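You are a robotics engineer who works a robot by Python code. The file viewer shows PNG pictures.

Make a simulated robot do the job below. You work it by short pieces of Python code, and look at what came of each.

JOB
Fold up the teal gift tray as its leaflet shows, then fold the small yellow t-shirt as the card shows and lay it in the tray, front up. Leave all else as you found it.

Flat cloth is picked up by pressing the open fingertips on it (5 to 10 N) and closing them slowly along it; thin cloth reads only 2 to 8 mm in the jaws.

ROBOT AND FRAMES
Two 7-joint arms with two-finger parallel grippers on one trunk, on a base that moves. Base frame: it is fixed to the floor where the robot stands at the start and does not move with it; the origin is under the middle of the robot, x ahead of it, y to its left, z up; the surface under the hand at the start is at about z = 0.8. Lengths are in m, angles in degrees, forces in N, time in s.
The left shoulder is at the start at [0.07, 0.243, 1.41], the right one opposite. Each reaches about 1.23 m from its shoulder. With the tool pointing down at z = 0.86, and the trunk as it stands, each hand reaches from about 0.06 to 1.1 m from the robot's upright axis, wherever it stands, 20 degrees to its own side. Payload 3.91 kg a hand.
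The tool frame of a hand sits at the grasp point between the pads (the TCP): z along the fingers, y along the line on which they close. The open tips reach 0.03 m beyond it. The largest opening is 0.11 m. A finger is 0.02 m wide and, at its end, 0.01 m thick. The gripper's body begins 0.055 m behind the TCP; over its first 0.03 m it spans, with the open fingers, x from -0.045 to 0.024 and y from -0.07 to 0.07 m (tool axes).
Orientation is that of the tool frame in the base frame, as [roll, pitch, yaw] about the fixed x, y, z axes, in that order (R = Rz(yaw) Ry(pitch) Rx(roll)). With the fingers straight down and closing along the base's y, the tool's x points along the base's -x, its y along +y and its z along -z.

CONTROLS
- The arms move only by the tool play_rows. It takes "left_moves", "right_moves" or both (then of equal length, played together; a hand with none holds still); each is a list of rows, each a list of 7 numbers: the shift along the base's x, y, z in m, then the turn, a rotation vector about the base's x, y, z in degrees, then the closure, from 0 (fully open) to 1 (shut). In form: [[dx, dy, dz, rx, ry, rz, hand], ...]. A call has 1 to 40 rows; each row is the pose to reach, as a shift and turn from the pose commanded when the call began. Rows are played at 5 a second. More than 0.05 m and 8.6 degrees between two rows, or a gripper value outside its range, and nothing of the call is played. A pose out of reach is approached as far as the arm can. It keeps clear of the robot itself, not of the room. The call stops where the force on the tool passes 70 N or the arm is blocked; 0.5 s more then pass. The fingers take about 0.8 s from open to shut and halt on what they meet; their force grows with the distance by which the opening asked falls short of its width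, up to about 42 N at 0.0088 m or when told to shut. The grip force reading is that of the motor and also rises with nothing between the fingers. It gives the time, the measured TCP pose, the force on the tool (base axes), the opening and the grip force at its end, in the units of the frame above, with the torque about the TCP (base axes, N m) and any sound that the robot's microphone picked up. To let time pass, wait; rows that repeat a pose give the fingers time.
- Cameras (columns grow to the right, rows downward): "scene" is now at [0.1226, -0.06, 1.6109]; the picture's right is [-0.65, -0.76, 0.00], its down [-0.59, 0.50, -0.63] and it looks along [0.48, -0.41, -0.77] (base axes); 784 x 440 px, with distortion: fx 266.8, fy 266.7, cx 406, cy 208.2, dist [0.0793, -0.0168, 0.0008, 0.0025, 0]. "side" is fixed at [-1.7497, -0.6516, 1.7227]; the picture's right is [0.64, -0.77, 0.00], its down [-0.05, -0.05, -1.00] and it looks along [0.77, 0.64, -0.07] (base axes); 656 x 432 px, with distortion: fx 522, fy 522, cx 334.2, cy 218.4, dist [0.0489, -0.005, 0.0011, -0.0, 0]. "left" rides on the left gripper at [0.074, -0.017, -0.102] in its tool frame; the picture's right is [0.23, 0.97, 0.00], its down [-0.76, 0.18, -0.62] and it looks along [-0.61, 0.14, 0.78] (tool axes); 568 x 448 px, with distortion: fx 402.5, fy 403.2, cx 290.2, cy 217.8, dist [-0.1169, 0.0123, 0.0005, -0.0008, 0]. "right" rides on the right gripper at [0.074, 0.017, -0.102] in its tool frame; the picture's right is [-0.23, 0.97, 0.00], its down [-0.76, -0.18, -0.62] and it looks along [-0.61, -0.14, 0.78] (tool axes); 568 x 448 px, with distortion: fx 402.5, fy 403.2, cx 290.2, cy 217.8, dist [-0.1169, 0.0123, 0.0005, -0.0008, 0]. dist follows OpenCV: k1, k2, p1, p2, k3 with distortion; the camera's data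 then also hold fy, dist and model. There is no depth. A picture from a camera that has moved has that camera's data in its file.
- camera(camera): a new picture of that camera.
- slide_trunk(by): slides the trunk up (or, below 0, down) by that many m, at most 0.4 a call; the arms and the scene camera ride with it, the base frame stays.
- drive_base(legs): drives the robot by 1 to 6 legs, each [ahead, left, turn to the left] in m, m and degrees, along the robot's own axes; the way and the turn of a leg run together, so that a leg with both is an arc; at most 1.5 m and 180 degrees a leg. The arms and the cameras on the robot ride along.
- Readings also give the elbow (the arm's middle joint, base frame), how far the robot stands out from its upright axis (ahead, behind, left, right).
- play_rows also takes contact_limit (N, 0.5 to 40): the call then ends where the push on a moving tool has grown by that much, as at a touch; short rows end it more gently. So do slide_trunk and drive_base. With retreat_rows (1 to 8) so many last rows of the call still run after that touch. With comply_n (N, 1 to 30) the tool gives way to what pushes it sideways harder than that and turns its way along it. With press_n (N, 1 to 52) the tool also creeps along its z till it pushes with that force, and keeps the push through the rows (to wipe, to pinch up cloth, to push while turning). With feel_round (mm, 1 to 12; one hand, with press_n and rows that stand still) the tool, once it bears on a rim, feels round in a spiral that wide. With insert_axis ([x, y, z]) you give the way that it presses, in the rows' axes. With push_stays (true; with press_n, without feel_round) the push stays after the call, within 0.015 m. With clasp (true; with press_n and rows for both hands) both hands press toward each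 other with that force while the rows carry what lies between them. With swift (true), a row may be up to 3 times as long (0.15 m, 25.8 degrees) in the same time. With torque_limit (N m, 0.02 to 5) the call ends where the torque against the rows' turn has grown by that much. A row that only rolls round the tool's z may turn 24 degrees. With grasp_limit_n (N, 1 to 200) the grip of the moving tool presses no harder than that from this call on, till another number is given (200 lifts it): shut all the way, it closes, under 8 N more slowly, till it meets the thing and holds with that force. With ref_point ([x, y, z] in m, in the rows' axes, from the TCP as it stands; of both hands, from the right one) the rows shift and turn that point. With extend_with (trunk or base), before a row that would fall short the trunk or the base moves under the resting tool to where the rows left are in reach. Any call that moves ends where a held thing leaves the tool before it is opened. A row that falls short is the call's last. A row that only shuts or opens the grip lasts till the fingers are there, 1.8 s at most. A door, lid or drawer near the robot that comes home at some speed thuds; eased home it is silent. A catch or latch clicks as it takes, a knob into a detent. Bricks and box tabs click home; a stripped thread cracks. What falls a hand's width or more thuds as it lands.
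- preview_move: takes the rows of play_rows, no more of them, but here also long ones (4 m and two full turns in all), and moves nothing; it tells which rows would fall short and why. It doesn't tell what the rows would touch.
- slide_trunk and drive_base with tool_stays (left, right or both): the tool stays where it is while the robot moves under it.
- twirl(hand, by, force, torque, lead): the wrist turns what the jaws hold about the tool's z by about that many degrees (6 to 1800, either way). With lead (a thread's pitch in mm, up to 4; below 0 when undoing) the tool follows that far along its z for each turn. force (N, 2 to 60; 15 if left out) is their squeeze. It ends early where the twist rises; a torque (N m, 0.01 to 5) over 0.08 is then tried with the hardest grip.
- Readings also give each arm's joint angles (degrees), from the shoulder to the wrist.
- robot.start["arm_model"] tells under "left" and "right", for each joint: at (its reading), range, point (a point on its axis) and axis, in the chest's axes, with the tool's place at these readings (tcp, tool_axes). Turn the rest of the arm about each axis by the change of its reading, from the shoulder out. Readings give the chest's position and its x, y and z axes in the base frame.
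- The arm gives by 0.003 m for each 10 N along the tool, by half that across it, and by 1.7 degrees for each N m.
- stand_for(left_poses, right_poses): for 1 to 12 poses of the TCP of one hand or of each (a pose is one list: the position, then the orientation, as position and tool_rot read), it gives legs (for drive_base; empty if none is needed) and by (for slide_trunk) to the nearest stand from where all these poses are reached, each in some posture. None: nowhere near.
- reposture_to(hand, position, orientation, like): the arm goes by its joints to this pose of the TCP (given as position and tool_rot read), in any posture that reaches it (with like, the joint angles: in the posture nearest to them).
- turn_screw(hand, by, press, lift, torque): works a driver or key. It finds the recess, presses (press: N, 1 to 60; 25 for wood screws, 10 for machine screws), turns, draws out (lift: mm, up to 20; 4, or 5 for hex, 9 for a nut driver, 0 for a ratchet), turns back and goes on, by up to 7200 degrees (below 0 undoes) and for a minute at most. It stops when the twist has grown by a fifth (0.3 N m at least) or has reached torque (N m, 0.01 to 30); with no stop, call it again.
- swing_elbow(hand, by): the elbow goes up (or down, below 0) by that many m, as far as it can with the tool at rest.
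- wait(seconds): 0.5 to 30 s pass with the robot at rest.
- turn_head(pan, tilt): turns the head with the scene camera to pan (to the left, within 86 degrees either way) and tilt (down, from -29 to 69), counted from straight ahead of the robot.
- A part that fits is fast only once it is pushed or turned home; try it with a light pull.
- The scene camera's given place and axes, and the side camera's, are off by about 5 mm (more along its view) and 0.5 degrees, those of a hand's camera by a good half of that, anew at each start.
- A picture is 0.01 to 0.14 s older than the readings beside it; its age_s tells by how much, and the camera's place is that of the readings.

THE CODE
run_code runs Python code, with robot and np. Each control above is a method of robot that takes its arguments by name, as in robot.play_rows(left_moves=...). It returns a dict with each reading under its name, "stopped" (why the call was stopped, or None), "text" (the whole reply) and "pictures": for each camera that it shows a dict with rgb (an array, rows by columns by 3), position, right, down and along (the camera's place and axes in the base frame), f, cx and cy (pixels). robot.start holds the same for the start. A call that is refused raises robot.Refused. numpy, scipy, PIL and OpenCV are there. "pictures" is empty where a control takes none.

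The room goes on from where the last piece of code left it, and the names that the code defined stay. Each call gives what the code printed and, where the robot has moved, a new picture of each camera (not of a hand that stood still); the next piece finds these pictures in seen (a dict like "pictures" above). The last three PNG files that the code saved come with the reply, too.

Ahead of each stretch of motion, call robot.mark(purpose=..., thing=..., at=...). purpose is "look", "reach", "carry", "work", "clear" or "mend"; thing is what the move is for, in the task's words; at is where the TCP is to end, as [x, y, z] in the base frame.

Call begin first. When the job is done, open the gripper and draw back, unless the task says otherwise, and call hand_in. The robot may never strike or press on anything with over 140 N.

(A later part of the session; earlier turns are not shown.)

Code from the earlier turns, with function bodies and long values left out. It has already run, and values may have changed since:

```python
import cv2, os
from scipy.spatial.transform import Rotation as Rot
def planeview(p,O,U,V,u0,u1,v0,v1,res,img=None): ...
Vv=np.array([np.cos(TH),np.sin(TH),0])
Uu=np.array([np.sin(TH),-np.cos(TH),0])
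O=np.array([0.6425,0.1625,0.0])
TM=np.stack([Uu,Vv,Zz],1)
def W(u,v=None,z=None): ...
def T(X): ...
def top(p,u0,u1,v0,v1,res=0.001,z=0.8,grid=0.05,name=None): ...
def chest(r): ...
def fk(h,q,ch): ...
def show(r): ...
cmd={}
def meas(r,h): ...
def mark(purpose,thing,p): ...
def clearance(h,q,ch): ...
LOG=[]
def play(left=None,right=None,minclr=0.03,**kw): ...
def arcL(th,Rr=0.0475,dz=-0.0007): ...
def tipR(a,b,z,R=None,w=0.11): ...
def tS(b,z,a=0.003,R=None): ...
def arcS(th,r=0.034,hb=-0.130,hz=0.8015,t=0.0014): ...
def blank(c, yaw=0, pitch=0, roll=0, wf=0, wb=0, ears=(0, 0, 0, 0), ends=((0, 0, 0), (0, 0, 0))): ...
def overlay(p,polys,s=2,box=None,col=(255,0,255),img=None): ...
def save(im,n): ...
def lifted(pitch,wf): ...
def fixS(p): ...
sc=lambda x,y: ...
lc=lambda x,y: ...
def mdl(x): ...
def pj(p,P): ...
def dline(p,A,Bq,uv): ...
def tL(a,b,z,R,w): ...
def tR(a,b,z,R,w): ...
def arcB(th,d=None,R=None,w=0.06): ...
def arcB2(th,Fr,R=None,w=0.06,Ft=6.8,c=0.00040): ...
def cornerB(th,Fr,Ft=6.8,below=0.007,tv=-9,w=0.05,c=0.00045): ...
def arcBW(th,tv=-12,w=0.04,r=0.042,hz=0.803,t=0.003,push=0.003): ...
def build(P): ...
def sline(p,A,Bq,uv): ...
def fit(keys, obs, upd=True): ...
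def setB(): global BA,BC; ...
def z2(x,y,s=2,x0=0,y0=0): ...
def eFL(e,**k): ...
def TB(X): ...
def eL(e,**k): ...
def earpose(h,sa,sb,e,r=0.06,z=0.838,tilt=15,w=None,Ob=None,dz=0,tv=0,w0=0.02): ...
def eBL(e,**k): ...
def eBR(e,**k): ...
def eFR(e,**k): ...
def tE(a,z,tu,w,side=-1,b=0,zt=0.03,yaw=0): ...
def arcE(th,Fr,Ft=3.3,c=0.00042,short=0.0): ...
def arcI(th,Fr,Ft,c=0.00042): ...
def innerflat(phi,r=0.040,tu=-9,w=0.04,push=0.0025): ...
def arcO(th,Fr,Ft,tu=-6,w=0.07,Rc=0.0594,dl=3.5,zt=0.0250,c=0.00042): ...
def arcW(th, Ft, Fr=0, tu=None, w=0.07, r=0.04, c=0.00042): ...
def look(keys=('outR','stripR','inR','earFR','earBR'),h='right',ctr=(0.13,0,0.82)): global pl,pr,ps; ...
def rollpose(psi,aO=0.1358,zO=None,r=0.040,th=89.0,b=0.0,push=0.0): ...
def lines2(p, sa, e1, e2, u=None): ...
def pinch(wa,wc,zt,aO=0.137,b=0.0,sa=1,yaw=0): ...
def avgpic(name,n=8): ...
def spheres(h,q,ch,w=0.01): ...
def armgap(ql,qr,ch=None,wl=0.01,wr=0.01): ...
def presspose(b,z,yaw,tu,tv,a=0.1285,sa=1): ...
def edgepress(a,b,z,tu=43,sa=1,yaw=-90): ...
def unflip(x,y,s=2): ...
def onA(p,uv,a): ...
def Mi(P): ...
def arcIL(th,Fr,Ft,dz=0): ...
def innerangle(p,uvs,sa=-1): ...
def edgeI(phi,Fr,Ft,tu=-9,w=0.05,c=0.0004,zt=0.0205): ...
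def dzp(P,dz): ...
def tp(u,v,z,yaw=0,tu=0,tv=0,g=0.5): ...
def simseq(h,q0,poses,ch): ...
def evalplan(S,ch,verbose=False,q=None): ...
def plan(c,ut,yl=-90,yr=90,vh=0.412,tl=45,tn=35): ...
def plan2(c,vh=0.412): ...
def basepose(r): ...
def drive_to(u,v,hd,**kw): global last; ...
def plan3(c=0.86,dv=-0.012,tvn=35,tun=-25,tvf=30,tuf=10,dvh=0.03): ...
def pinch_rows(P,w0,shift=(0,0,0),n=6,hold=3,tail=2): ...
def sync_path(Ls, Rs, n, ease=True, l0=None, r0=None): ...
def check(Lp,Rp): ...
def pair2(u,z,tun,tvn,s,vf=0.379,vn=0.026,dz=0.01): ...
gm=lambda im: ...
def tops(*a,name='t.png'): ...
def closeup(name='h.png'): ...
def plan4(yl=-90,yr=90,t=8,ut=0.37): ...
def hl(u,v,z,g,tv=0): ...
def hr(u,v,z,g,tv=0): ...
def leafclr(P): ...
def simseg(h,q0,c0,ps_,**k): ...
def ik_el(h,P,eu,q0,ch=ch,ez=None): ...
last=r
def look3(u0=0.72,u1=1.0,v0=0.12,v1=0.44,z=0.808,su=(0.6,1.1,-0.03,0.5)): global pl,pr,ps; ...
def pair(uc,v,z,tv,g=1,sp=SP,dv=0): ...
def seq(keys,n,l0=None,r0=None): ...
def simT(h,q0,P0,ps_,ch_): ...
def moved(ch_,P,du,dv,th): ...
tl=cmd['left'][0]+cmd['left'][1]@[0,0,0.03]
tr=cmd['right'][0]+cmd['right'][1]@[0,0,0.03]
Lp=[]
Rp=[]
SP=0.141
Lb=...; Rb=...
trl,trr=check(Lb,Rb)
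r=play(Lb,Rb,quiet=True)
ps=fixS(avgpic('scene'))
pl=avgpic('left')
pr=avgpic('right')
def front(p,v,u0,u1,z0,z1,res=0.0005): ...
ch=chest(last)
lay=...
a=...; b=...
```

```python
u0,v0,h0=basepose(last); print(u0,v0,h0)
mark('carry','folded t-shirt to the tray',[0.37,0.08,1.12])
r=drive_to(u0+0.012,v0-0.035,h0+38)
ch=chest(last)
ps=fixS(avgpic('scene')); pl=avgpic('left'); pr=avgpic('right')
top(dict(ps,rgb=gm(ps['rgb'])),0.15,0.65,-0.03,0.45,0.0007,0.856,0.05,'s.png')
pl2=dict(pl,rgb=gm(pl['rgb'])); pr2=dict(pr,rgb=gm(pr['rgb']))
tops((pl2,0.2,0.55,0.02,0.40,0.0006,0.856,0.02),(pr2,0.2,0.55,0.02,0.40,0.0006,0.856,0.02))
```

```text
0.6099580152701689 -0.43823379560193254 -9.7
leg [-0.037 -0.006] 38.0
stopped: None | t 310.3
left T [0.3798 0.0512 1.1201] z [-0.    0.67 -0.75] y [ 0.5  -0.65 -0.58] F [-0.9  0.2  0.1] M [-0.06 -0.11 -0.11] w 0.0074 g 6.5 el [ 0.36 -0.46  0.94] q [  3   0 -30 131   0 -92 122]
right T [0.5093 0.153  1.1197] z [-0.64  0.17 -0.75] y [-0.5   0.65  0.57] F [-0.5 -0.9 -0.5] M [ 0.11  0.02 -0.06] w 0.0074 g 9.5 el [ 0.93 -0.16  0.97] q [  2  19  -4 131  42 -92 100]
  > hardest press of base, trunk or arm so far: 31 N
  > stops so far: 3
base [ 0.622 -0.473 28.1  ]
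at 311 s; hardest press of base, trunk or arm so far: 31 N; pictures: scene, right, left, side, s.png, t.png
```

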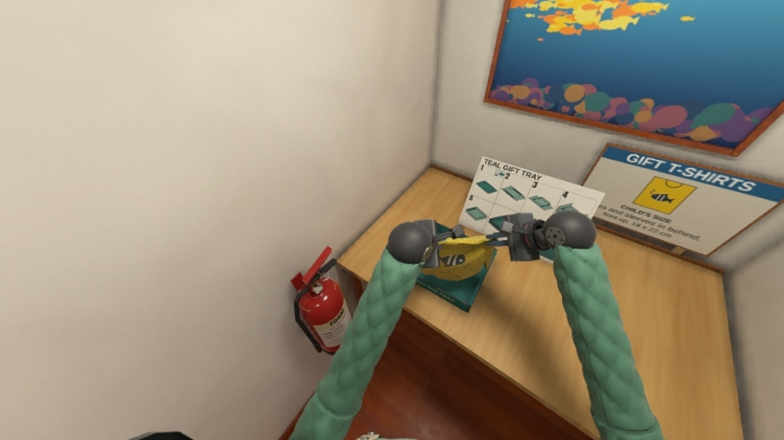

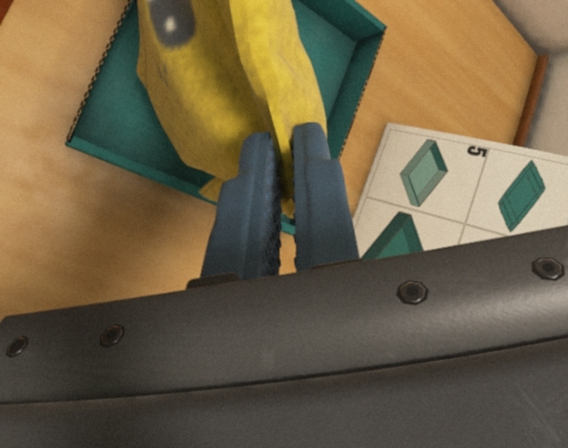

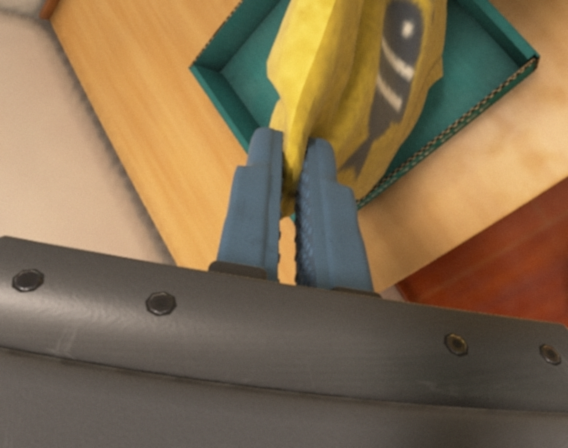

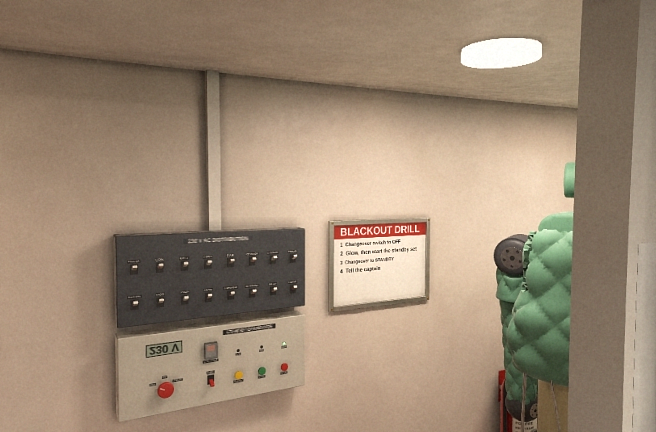

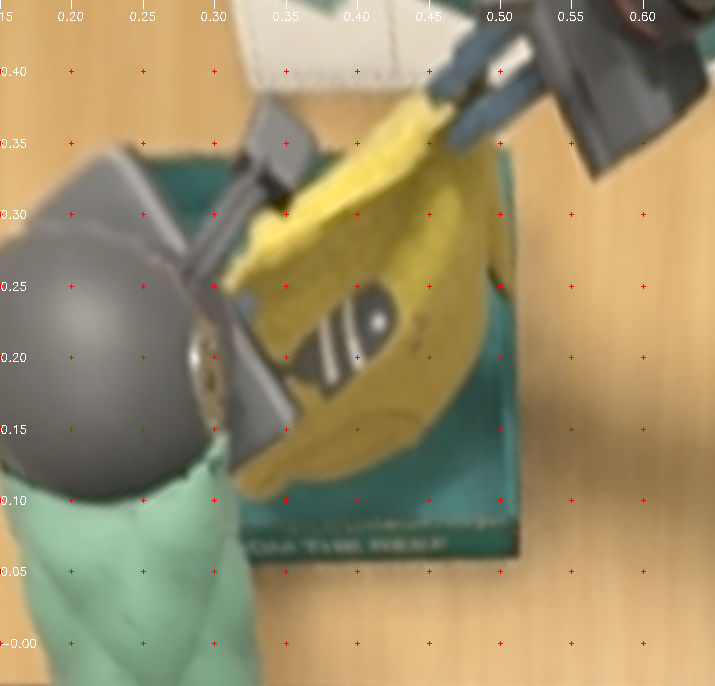

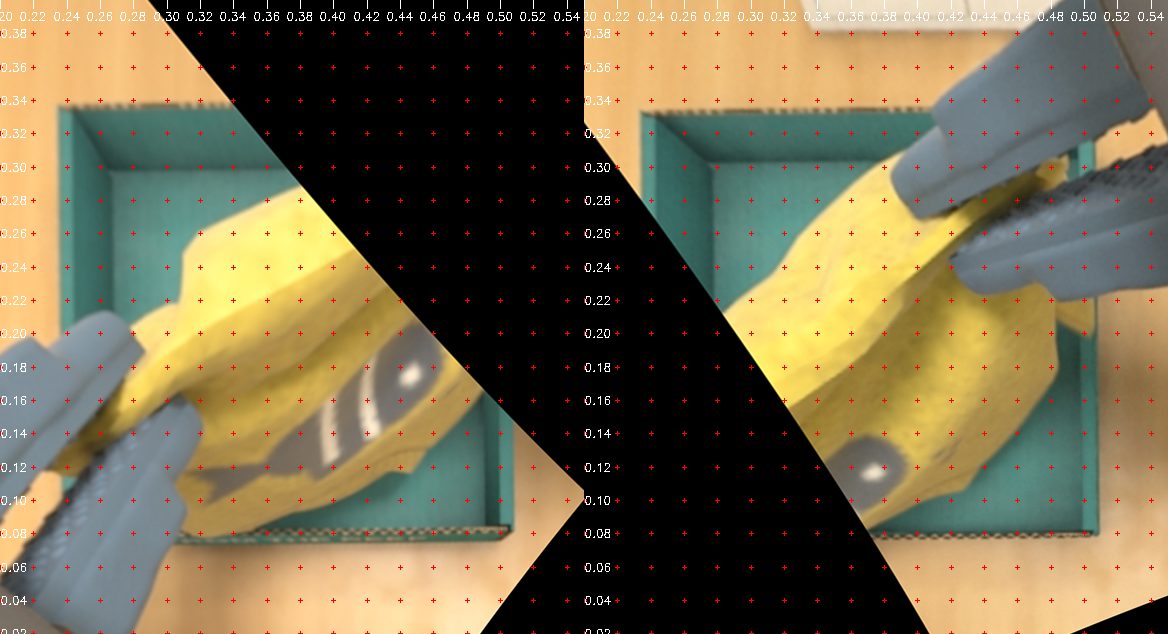

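```python
def pairy(uc,v,z,tv,yaw,g=1,sp=None):
    sp=sp or SP
    Z=Rot.from_euler('z',yaw,degrees=True).as_matrix(); c=np.array([uc,v,0])
    return [(Z@(p-c)+c,Z@R,g_) for p,R,g_ in pair(uc,v,z,tv,g,sp)]
from scipy.interpolate import PchipInterpolator
def keyrows(keys,n):
    K=np.array(keys,float); d=np.r_[0,np.cumsum(np.maximum(np.linalg.norm(np.diff(K[:,:3],axis=0),axis=1),np.abs(np.diff(K[:,3:5],axis=0)).max(1)/250))]
    t=np.linspace(0,1,n+1)[1:]; s=(0.55*(t-np.sin(2*np.pi*t)/(2*np.pi))+0.45*t)*d[-1]
    P=[pairy(*x) for x in PchipInterpolator(d,K)(np.minimum(s,d[-1]))]
    return [p[0] for p in P],[p[1] for p in P]
tl=cmd['left'][0]+cmd['left'][1]@[0,0,0.03]; tr=cmd['right'][0]+cmd['right'][1]@[0,0,0.03]; m=(tl+tr)/2; yw=np.degrees(np.arctan2(*(tr-tl)[[1,0]])); print(m,yw,np.linalg.norm(tr-tl))
UC=0.371
Lp,Rp=keyrows([(m[0],m[1],m[2],35,yw),(0.40,0.065,1.10,34,16),(UC+0.003,0.028,1.085,32,2),(UC,0.028,1.045,29,0),(UC,0.06,1.022,26,0),(UC,0.10,1.0,23,0)],22)
trl,trr=check(Lp,Rp)
print(trl.min(0).round(),trl.max(0).round(),trr.min(0).round(),trr.max(0).round())
print([T(fk('left',q,ch)[2][3]).round(2).tolist() for q in trl[::3]]); print([T(fk('right',q,ch)[2][3]).round(2).tolist() for q in trr[::3]])
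play(Lp,Rp,preview=True,quiet=True)
```

```text
[0.435  0.1146 1.0974] 38.20443618923866 0.14050784107621225
  pred left min clr 0.095 lever at [ 0.21 -0.44  0.97] end el [ 0.21 -0.44  0.97] [ 13.  12. -22. 113.  42. -95.  93.]
  pred right min clr 0.163 wallR at [ 0.92 -0.17  0.97] end el [ 0.82 -0.31  0.94] [ -6.   3. -13. 130.   5. -91. 128.]
gap (0.054, 32, 32) step 0.026 turn 5.6 q6 -96.0 -95.0 q4 113.0 142.0
[  3.   1. -30. 113.   1. -96.  93.] [ 13.  15. -18. 132.  44. -92. 122.] [-11.   2. -21. 130.  -6. -95. 100.] [  2.  19.  -4. 142.  42. -91. 130.]
[[0.35, -0.47, 0.94], [0.33, -0.47, 0.94], [0.29, -0.48, 0.95], [0.23, -0.49, 0.96], [0.21, -0.5, 0.96], [0.21, -0.48, 0.97], [0.21, -0.46, 0.97], [0.21, -0.44, 0.97]]
[[0.92, -0.17, 0.97], [0.91, -0.2, 0.96], [0.89, -0.23, 0.95], [0.85, -0.3, 0.94], [0.83, -0.35, 0.94], [0.83, -0.34, 0.94], [0.83, -0.32, 0.94], [0.82, -0.31, 0.94]]
every row is in reach
at 313 s; hardest press of base, trunk or arm so far: 31 N; pictures: scene, side
```

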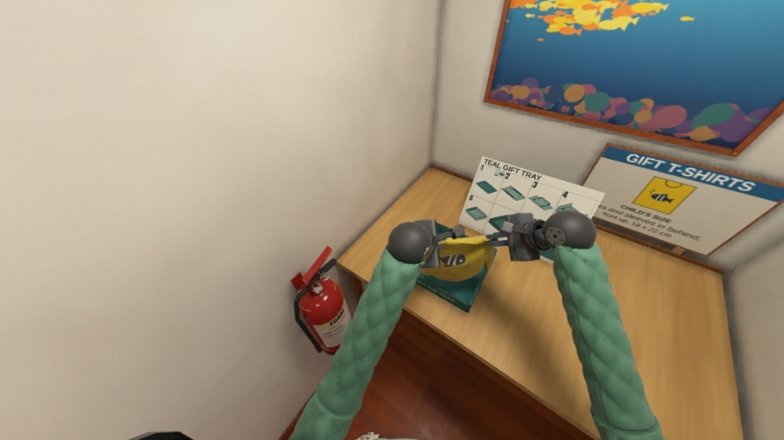

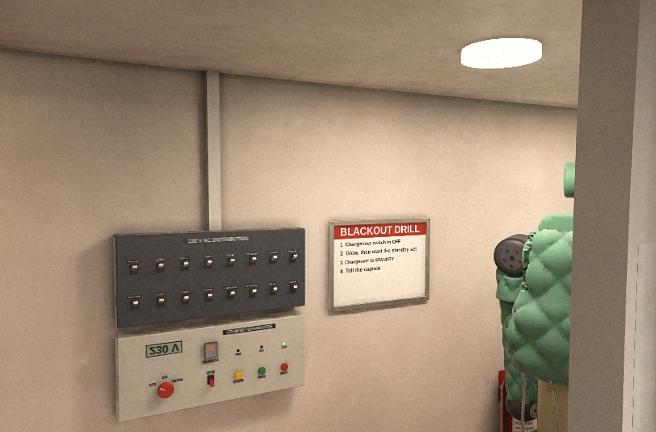

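```python
mark('carry','folded t-shirt into the tray',Lp[-1][0])
r=play(Lp,Rp,quiet=True); show(r)
ch=chest(last)
ps=fixS(avgpic('scene')); pl=avgpic('left'); pr=avgpic('right')
save(cv2.resize(gm(ps['rgb'])[180:360,340:560],None,fx=4.5,fy=4.5,interpolation=cv2.INTER_CUBIC),'s.png')
save(np.hstack([gm(pl['rgb']),gm(pr['rgb'])]),'lr.png')
pl2=dict(pl,rgb=gm(pl['rgb'])); pr2=dict(pr,rgb=gm(pr['rgb']))
tops((pl2,0.2,0.55,-0.06,0.36,0.0006,0.856,0.02),(pr2,0.2,0.55,-0.06,0.36,0.0006,0.856,0.02))
```

```text
stopped: None | t 318.1
left T [0.2878 0.0896 1.0252] z [ 0.41  0.36 -0.84] y [ 0.   -0.92 -0.39] F [ 0.1 -0.5  0.1] M [ 0.04 -0.02  0.03] w 0.0074 g 6.4 el [ 0.22 -0.44  0.97] q [ 13  12 -22 113  42 -95  93]
right T [0.4535 0.0897 1.0244] z [-0.41  0.35 -0.84] y [-0.    0.92  0.39] F [-0.4 -1.  -0.2] M [ 0.14 -0.01 -0.01] w 0.0074 g 9.4 el [ 0.83 -0.31  0.94] q [ -6   3 -13 130   5 -91 128]
  > left joints allow a turn about the tool's z of: [300.0, -70.0]
  > right joints allow a turn about the tool's z of: [20.0, -360.0]
  > hardest press of base, trunk or arm so far: 31 N
  > stops so far: 3
at 318 s; hardest press of base, trunk or arm so far: 31 N; pictures: scene, right, left, side, s.png, lr.png, t.png
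```

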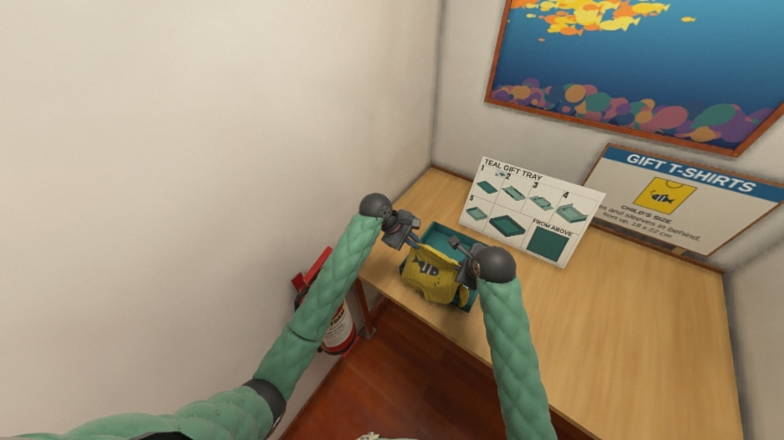

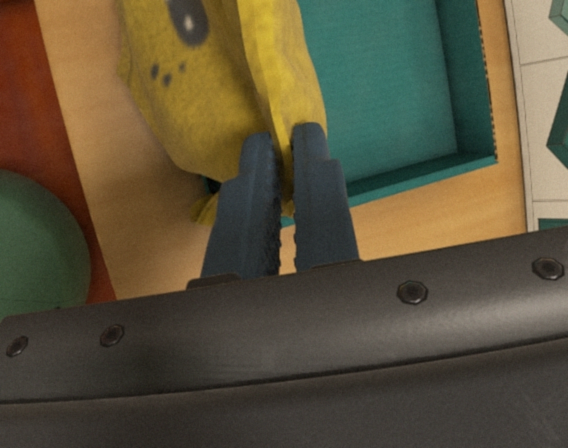

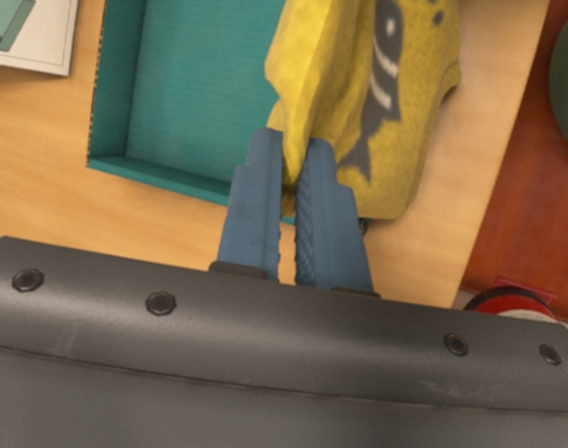

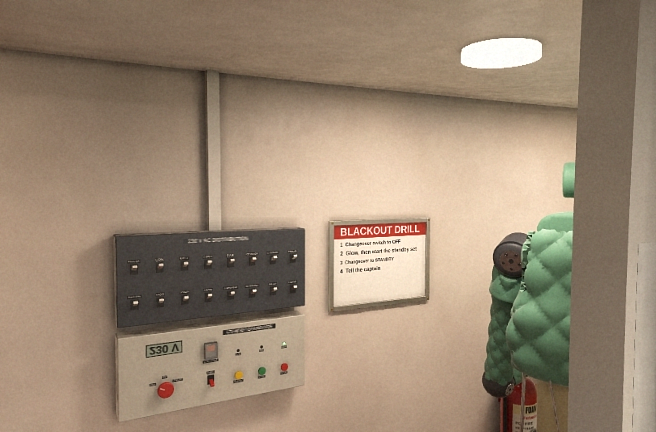

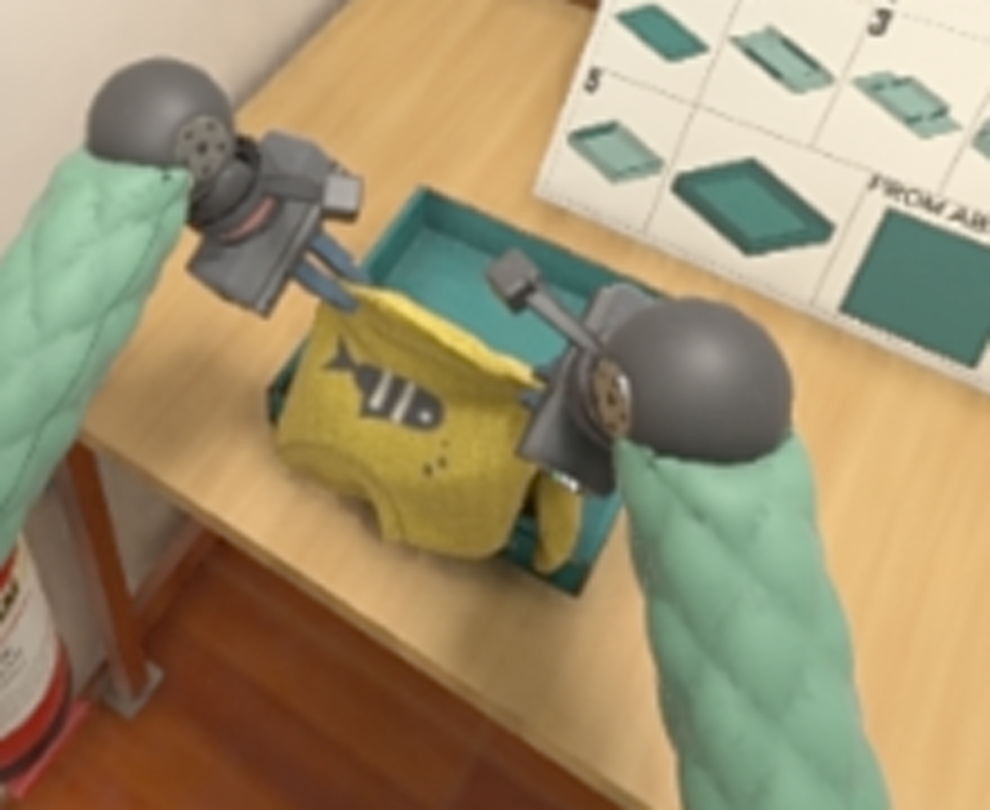

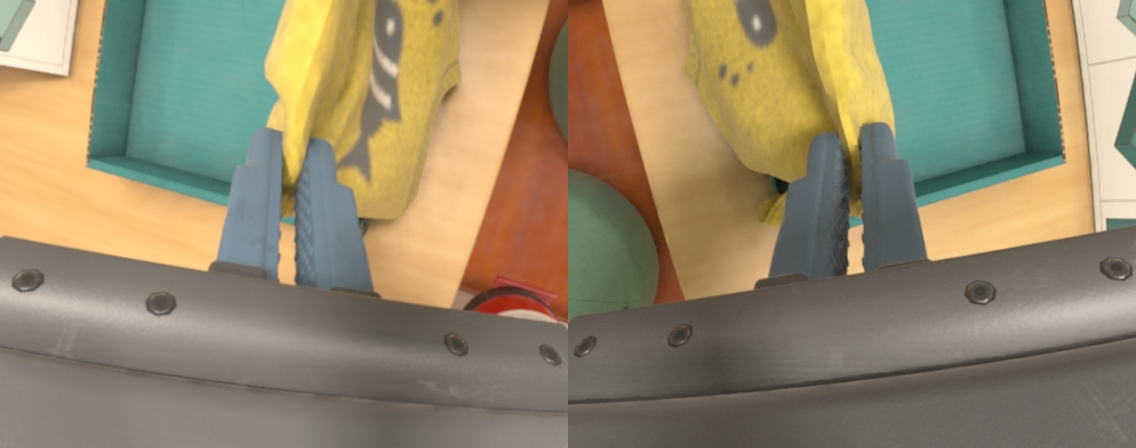

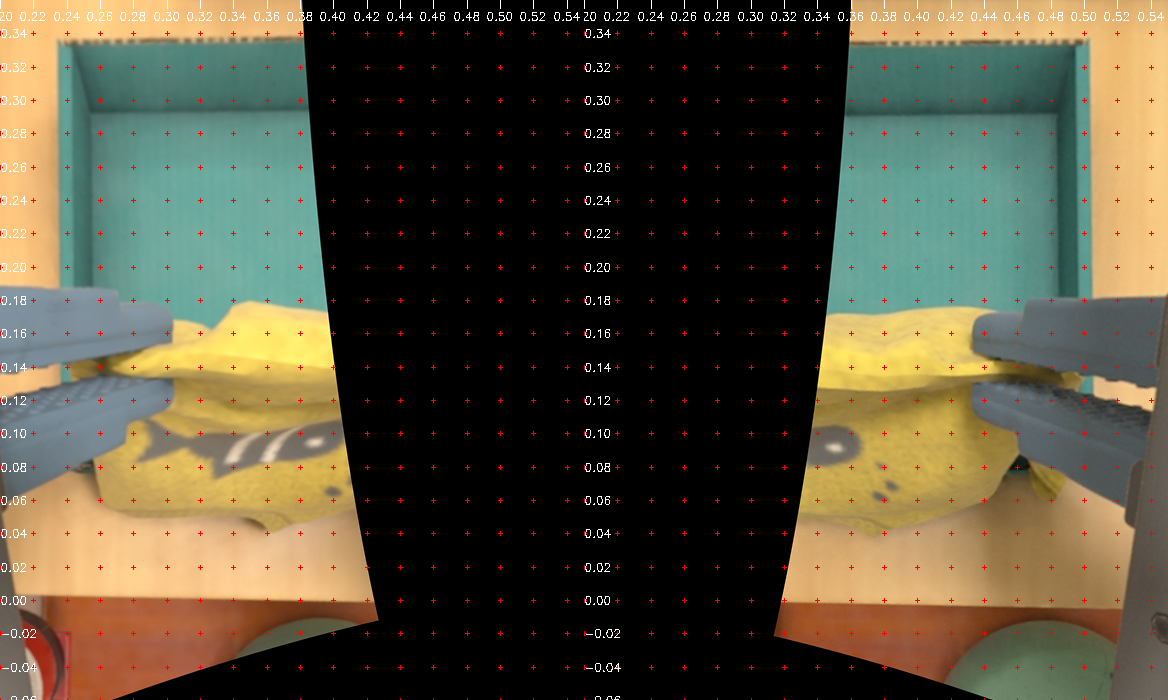

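```python
ps=fixS(avgpic('scene',16)); pr=avgpic('right',12)
save(cv2.resize(gm(ps['rgb'])[235:320,395:490],None,fx=11,fy=11,interpolation=cv2.INTER_CUBIC),'s.png')
save(cv2.resize(gm(pr['rgb'])[110:260,150:330],None,fx=6,fy=6,interpolation=cv2.INTER_CUBIC),'h.png')
print(T(ps['position']),T(pr['position']))
```

```text
[ 0.5518 -0.3533  1.6913] [0.4275 0.057  1.1446]
at 318 s; hardest press of base, trunk or arm so far: 31 N; pictures: s.png, h.png
```

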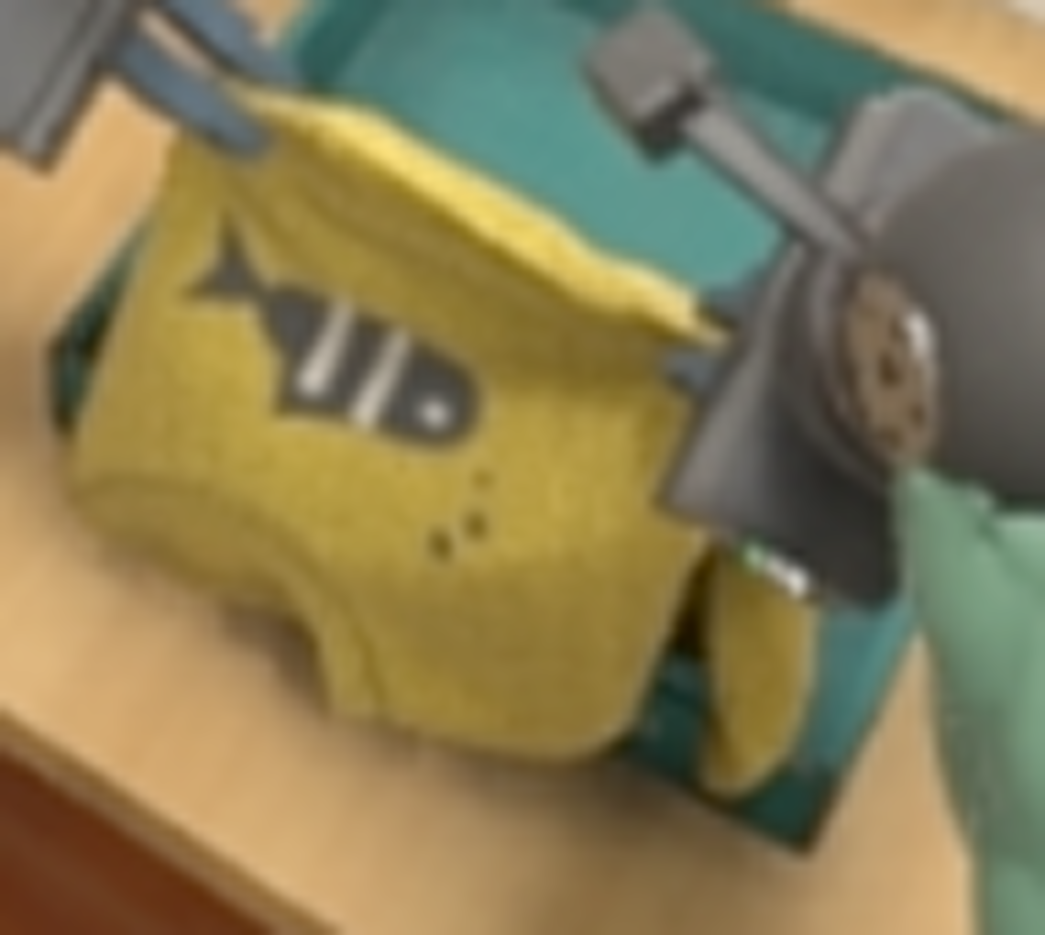

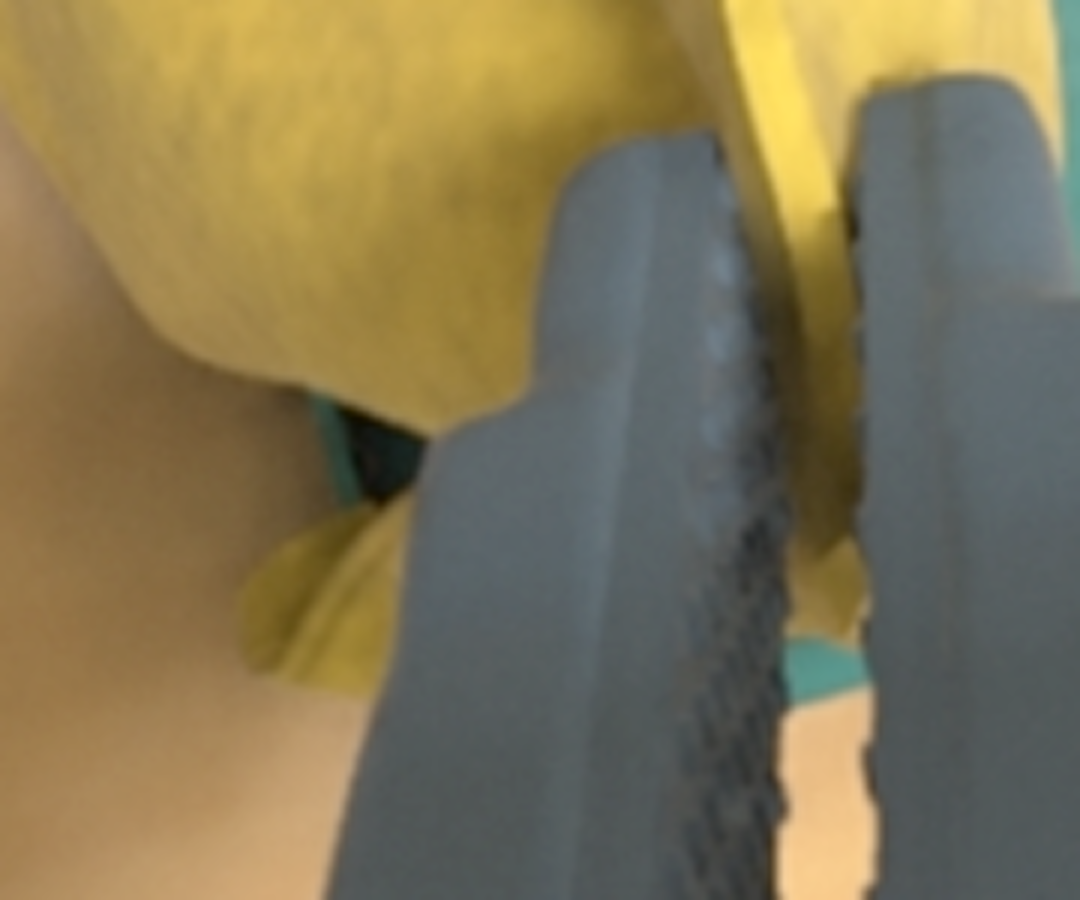

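```python
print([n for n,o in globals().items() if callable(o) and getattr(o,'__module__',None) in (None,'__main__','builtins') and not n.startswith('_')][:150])
def rayT(p,x,y):
    K=np.array([[p['f'],0,p['cx']],[0,p.get('fy',p['f']),p['cy']],[0,0,1.]])
    n=cv2.undistortPoints(np.array([[[x,y]]],float),K,np.array(p['dist'],float))[0,0]
    d=np.array(p['right'])*n[0]+np.array(p['down'])*n[1]+np.array(p['along']); return T(p['position']),TM.T@(d/np.linalg.norm(d))
def tri2(*a):
    A=np.zeros((3,3));b=np.zeros(3);rs=[rayT(*x) for x in a]
    for o,d in rs: M=np.eye(3)-np.outer(d,d); A+=M;b+=M@o
    X=np.linalg.solve(A,b); return X.round(4),[round(float(np.linalg.norm(np.cross(X-o,d))),4) for o,d in rs]
print('stray tip',tri2((ps,395+735/11,235+790/11),(pr,150+262/6,110+660/6)))
print('shoulder',tri2((ps,395+590/11,235+755/11),(pr,150+160/6,110+335/6)))
print('neck point',tri2((ps,395+340/11,235+715/11),(pr,117,70),(pl,461,85)))
print('eye',tri2((ps,395+433/11,235+410/11),(pr,187,25),(pl,393,28)))
```

```text
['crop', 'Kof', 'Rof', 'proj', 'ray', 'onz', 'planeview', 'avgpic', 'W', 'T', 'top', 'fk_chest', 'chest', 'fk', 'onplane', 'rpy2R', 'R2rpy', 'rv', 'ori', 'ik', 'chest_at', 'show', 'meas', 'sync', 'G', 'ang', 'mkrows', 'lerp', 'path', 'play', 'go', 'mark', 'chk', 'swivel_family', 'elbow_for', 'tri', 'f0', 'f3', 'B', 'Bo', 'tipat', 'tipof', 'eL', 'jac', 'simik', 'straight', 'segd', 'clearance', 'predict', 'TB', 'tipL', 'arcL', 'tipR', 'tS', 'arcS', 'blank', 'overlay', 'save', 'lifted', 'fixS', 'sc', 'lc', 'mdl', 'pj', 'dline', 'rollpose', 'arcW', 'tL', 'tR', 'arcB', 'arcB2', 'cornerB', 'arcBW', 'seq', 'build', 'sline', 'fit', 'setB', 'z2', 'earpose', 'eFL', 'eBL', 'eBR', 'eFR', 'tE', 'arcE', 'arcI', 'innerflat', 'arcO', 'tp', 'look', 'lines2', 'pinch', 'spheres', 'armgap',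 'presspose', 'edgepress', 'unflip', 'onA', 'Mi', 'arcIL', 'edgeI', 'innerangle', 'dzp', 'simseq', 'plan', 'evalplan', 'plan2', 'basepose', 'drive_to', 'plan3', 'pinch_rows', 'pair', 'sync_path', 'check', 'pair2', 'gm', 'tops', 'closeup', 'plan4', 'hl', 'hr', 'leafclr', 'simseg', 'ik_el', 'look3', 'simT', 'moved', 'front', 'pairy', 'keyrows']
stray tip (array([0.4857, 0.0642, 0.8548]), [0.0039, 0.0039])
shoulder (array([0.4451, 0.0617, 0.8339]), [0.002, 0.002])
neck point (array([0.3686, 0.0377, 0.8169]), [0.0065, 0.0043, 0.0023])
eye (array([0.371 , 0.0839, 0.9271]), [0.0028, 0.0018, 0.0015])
at 318 s; hardest press of base, trunk or arm so far: 31 N; pictures: none, as the robot has not moved
```

```python
def handcam(h,P):
    p,R,_=P; m,Rm=meas(last,h); c=pr if h=='right' else pl
    X=R@Rm.T
    return dict(c,position=W(p+X@(T(c['position'])-m)),right=TM@X@TM.T@np.array(c['right']),down=TM@X@TM.T@np.array(c['down']),along=TM@X@TM.T@np.array(c['along']))
c=handcam('right',hr(0.8950,0.1403,1.0968,1,35))
o,d=rayT(c,110+(935-672)/2.8,510/2.8)
# scene camera place before the base turn
Z=Rot.from_euler('z',-37.8,degrees=True).as_matrix(); so=Z@(T(ps['position'])-[0.622,-0.473,0])+[0.61,-0.438,0]; sd=np.array([0.909,0.135,0.966])-so; sd/=np.linalg.norm(sd)
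A=np.zeros((3,3));b=np.zeros(3)
for oo,dd in ((o,d),(so,sd)): M=np.eye(3)-np.outer(dd,dd); A+=M;b+=M@oo
X=np.linalg.solve(A,b); print(so,X,np.linalg.norm(np.cross(X-o,d)),'rel to right tip',X-[0.895,0.14,1.097])
```

```text
[ 0.6279 -0.3003  1.6913] [0.9129 0.145  0.952 ] 0.00217944475491193 rel to right tip [ 0.0179  0.005  -0.145 ]
at 318 s; hardest press of base, trunk or arm so far: 31 N; pictures: none, as the robot has not moved
```

```python
Lp,Rp=keyrows([(UC,0.10,1.0,23,0),(UC,0.15,0.957,19,0),(UC,0.20,0.912,13,0),(UC,0.25,0.872,8,0),(UC,0.298,0.845,3,0)],15)
trl,trr=check(Lp,Rp)
print([T(fk('left',q,ch)[2][3]).round(2).tolist() for q in trl[::3]],trl[:,5].round()); print(min(leafclr(P) for P in Lp+Rp))
assert trl[:,5].min()>-99
mark('carry','folded t-shirt into the tray',Lp[-1][0])
r=play(Lp,Rp,quiet=True); show(r)
def look4(z=0.815,v0=0.04,v1=0.38):
    global ps,pl,pr
    ps=fixS(avgpic('scene',12)); pl=avgpic('left'); pr=avgpic('right')
    top(dict(ps,rgb=gm(ps['rgb'])),0.18,0.58,0.0,0.42,0.0005,z,0.05,'s.png')
    pl2=dict(pl,rgb=gm(pl['rgb'])); pr2=dict(pr,rgb=gm(pr['rgb']))
    tops((pl2,0.22,0.53,v0,v1,0.0005,z,0.02),(pr2,0.22,0.53,v0,v1,0.0005,z,0.02))
look4()
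```

```text
pred left min clr 0.072 lever at [ 0.23 -0.32  1.  ] end el [ 0.24 -0.22  1.06] [ 35.  -1. -28.  62.  39. -91.  88.]
  pred right min clr 0.264 wallR at [ 0.82 -0.31  0.94] end el [ 0.77 -0.15  0.96] [ 12.   5.  -1.  93.  25. -89. 121.]
gap (0.056, 32, 32) step 0.027 turn 2.4 q6 -95.0 -91.0 q4 62.0 129.0
[[0.21, -0.43, 0.97], [0.22, -0.41, 0.98], [0.22, -0.36, 0.99], [0.23, -0.3, 1.01], [0.24, -0.24, 1.04]] [-95. -95. -95. -94. -94. -94. -94. -94. -93. -93. -92. -92. -91. -91. -91.]
0.10824018191656518
stopped: None | t 322.4
left T [0.2888 0.2977 0.8715] z [ 0.41  0.05 -0.91] y [-0.   -1.   -0.05] F [ 0.2 -0.8  0.2] M [0.09 0.01 0.04] w 0.0074 g 6.5 el [ 0.25 -0.22  1.06] q [ 34  -2 -28  62  38 -91  88]
right T [0.4533 0.2971 0.8709] z [-0.41  0.05 -0.91] y [-0.    1.    0.05] F [-0.2 -0.8  0. ] M [ 0.16 -0.01 -0.03] w 0.0074 g 8.7 el [ 0.77 -0.15  0.96] q [ 11   5  -1  93  24 -89 121]
  > left joints allow a turn about the tool's z of: [270.0, -90.0]
  > right joints allow a turn about the tool's z of: [50.0, -340.0]
  > hardest press of base, trunk or arm so far: 31 N
  > stops so far: 3
at 323 s; hardest press of base, trunk or arm so far: 31 N; pictures: scene, right, left, side, s.png, t.png
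```

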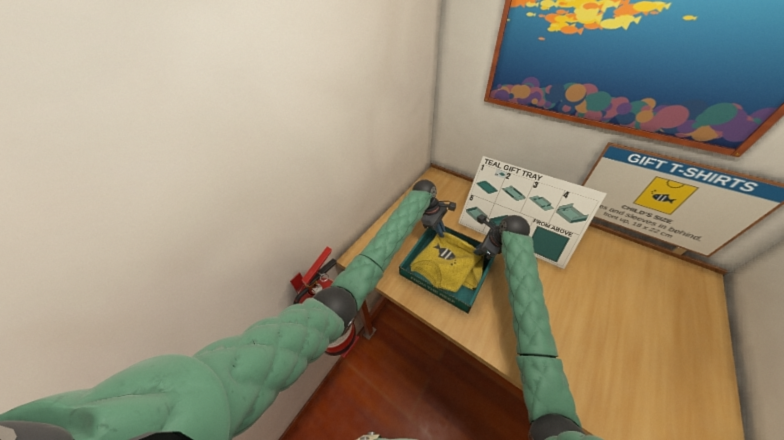

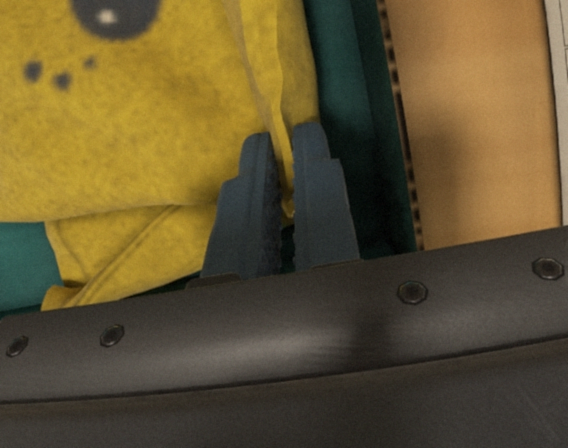

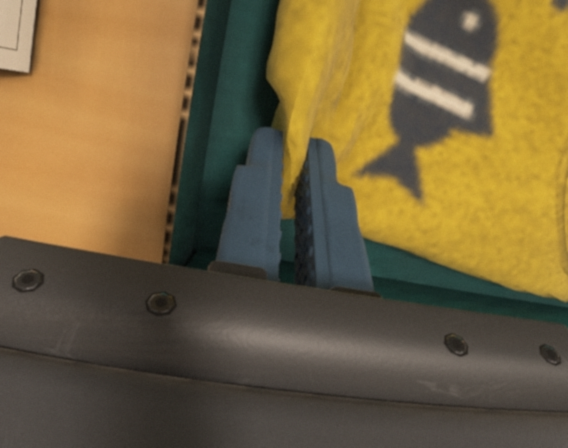

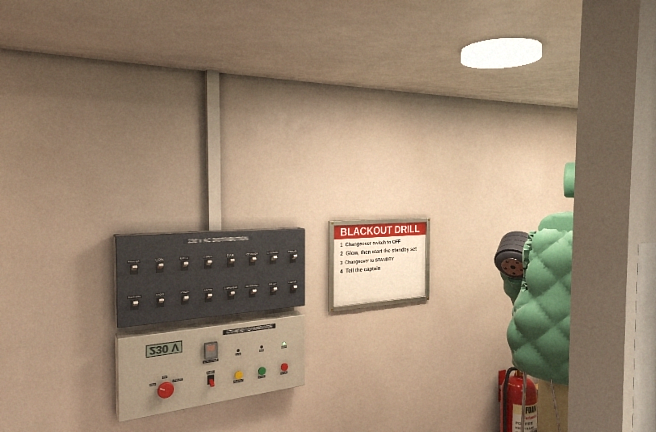

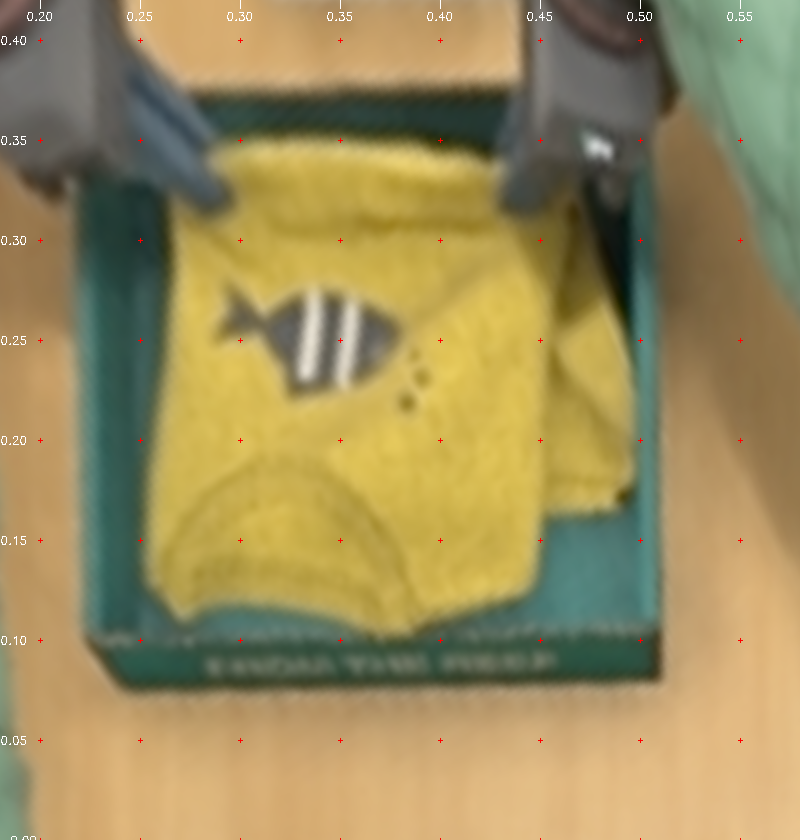

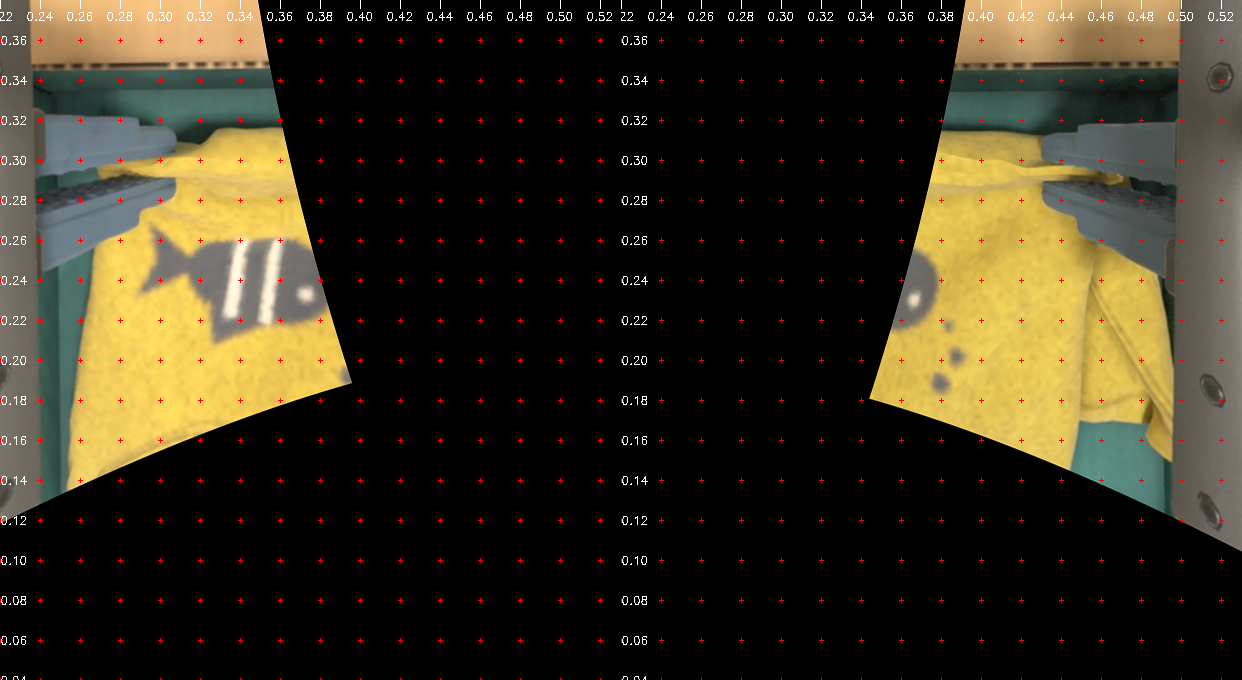

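```python
def desc(P):
    p,R,g=P; t=p+R@[0,0,0.03]; return '%s z%s x%s g%.2f'%(t.round(3),R[:,2].round(2),R[:,0].round(2),g)
for i in range(len(LOG)-34,len(LOG)-11):
    e=LOG[i]
    print(i,'n',len(e[2] or e[3]),'L',desc(e[2][-1]) if e[2] else None,'| R',desc(e[3][-1]) if e[3] else None,np.round(e[5]['left']).astype(int),np.round(e[5]['right']).astype(int))
```

```text
79 n 16 L [0.324 0.159 0.816] z[ 0.  0. -1.] x[ 0.01 -1.    0.  ] g0.93 | R None [  19   -1  -20   83    6 -102   -8] [ 23  22 -41  89  31 -94  65]
80 n 8 L [0.324 0.16  0.831] z[ 0.  0. -1.] x[ 0.01 -1.    0.  ] g0.93 | R None [  19   -1  -20   84    6 -102   -8] [ 23  22 -41  90  31 -94  65]
81 n 14 L [0.322 0.161 0.812] z[ 0.  0. -1.] x[ 0.01 -1.    0.  ] g1.00 | R None [  19   -1  -20   82    7 -101   -8] [ 23  22 -41  90  31 -94  65]
82 n 8 L [0.322 0.161 0.815] z[ 0.  0. -1.] x[ 0.01 -1.    0.  ] g1.00 | R None [  19   -1  -20   83    6 -101   -8] [ 23  22 -41  90  31 -94  65]
83 n 12 L [0.317 0.161 0.806] z[ 0.  0. -1.] x[ 0.01 -1.    0.  ] g1.00 | R None [  19   -1  -20   82    6 -100   -8] [ 23  22 -41  90  31 -94  66]
84 n 2 L [0.321 0.161 0.805] z[ 0.  0. -1.] x[ 0.01 -1.    0.  ] g1.00 | R [0.32  0.293 0.84 ] z[-0.42 -0.   -0.91] x[ 0.53 -0.81 -0.24] g1.00 [  19   -1  -20   82    6 -100   -8] [ 34  15 -42  75  45 -70  25]
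85 n 9 L [0.321 0.161 0.805] z[ 0.  0. -1.] x[ 0.01 -1.    0.  ] g0.92 | R [0.318 0.291 0.832] z[-0.42 -0.   -0.91] x[ 0.53 -0.81 -0.24] g1.00 [  19   -1  -20   81    6 -100   -8] [ 34  15 -42  74  45 -70  25]
86 n 8 L [0.239 0.161 0.806] z[ 0.  0. -1.] x[ 0.01 -1.    0.  ] g0.92 | R [0.394 0.296 0.911] z[-0.35  0.03 -0.94] x[ 0.51 -0.83 -0.22] g0.83 [ 22   3 -17  79   9 -99 -12] [ 33  22 -41  87  43 -81  32]
87 n 7 L [0.27 0.22 0.93] z[ 0.    0.14 -0.99] x[ 0.26 -0.96 -0.13] g0.55 | R [0.5  0.3  0.93] z[-0.    0.14 -0.99] x[ 0.42 -0.9  -0.13] g0.55 [  25   -3  -14   87    5 -103    2] [ 34  28 -45  95  35 -98  44]
88 n 11 L [0.721 0.386 0.84 ] z[ 0.  0. -1.] x[ 0. -1.  0.] g0.62 | R [0.735 0.04  0.84 ] z[ 0.    0.17 -0.98] x[ 0.   -0.98 -0.17] g0.62 [ 27 -10 -11  71  -4 -99  23] [ -8   7 -29 118  -1 -98  20]
89 n 3 L [0.722 0.388 0.808] z[ 0.  0. -1.] x[ 0. -1.  0.] g0.62 | R [0.728 0.031 0.809] z[ 0.    0.17 -0.98] x[ 0.   -0.98 -0.17] g0.62 [ 27 -10 -10  68  -4 -95  23] [ -9   8 -30 116  -2 -94  20]
90 n 12 L [0.722 0.388 0.808] z[ 0.  0. -1.] x[ 0. -1.  0.] g1.00 | R [0.728 0.031 0.809] z[ 0.    0.17 -0.98] x[ 0.   -0.98 -0.17] g1.00 [ 27 -10 -10  66  -4 -94  23] [ -9   7 -29 115  -2 -94  20]
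91 n 24 L [0.6   0.379 1.225] z[ 0.21  0.49 -0.85] x[ 0.   -0.87 -0.5 ] g1.00 | R [0.6   0.026 1.215] z[-0.93  0.16 -0.34] x[ 0.   -0.91 -0.42] g1.00 [  29   -1   -7  115    5 -112   18] [  0  -1 -18 138  63 -94  23]
92 n 20 L [0.915 0.379 0.905] z[ 0.01  0.19 -0.98] x[ 0.   -0.98 -0.19] g1.00 | R [0.915 0.026 0.895] z[-0.07  0.34 -0.94] x[-0.   -0.94 -0.34] g1.00 [ 34 -13 -30  65   0 -92  42] [-15  19 -10 128  16 -88  10]
93 n 11 L [0.9   0.379 0.822] z[ 0.47  0.15 -0.87] x[ 0.   -0.98 -0.17] g1.00 | R [0.912 0.026 0.818] z[ 0.5   0.15 -0.85] x[-0.   -0.98 -0.17] g1.00 [ 27  -7 -24  66  23 -70  30] [  -8   16  -28  115  -22 -101   20]
94 n 17 L [0.634 0.335 0.845] z[-0. -0. -1.] x[ 0. -1.  0.] g0.62 | R [0.708 0.028 0.845] z[ 0.    0.17 -0.98] x[-0.   -0.98 -0.17] g0.62 [  23    8  -26   85   17 -102   35] [-10   3 -29 119  -6 -98  18]
95 n 3 L [0.628 0.324 0.808] z[ 0.  0. -1.] x[-0. -1.  0.] g0.62 | R [0.702 0.02  0.809] z[ 0.    0.17 -0.98] x[ 0.   -0.98 -0.17] g0.62 [ 21   9 -26  83  16 -98  34] [-12   4 -29 116  -6 -93  18]
96 n 11 L [0.639 0.324 0.808] z[ 0.  0. -1.] x[ 0. -1.  0.] g1.00 | R [0.712 0.02  0.809] z[ 0.    0.17 -0.98] x[ 0.   -0.98 -0.17] g1.00 [ 21   8 -26  82  16 -98  35] [-12   4 -28 116  -5 -93  18]
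97 n 16 L [0.868 0.324 0.83 ] z[-0.41  0.19 -0.89] x[ 0.   -0.98 -0.21] g1.00 | R [0.814 0.021 0.818] z[-0.5   0.15 -0.85] x[ 0.   -0.98 -0.17] g1.00 [  35  -11  -45   57   -7 -102   53] [-14  10  -8 115  37 -90   1]
98 n 27 L [0.794 0.012 0.845] z[ 0.41 -0.   -0.91] x[ 0.91 -0.    0.41] g0.62 | R [0.916 0.02  0.845] z[-0.41 -0.   -0.91] x[-0.91 -0.    0.41] g0.62 [ -9  -3 -28 113  12 -92 128] [  -9   14   -2  114   39 -104   95]
99 n 4 L [0.792 0.014 0.811] z[ 0.41  0.   -0.91] x[ 0.91 -0.    0.41] g0.62 | R [0.911 0.017 0.811] z[-0.41 -0.   -0.91] x[-0.91 -0.    0.41] g0.62 [-10  -2 -27 109  13 -88 126] [ -10   14   -3  111   38 -100   93]
100 n 11 L [0.792 0.025 0.811] z[ 0.41  0.   -0.91] x[ 0.91 -0.    0.41] g1.00 | R [0.911 0.028 0.811] z[-0.41  0.   -0.91] x[-0.91 -0.    0.41] g1.00 [ -8  -3 -27 108  13 -88 126] [  -8   14   -3  110   38 -100   93]
101 n 7 L [0.791 0.05  0.855] z[ 0.41  0.08 -0.91] x[ 0.91 -0.03  0.41] g1.00 | R [0.913 0.054 0.856] z[-0.41  0.08 -0.91] x[-0.91 -0.03  0.41] g1.00 [ -7  -3 -27 112  11 -89 126] [  -7   14   -3  114   38 -101   93]
at 323 s; hardest press of base, trunk or arm so far: 31 N; pictures: none, as the robot has not moved
```

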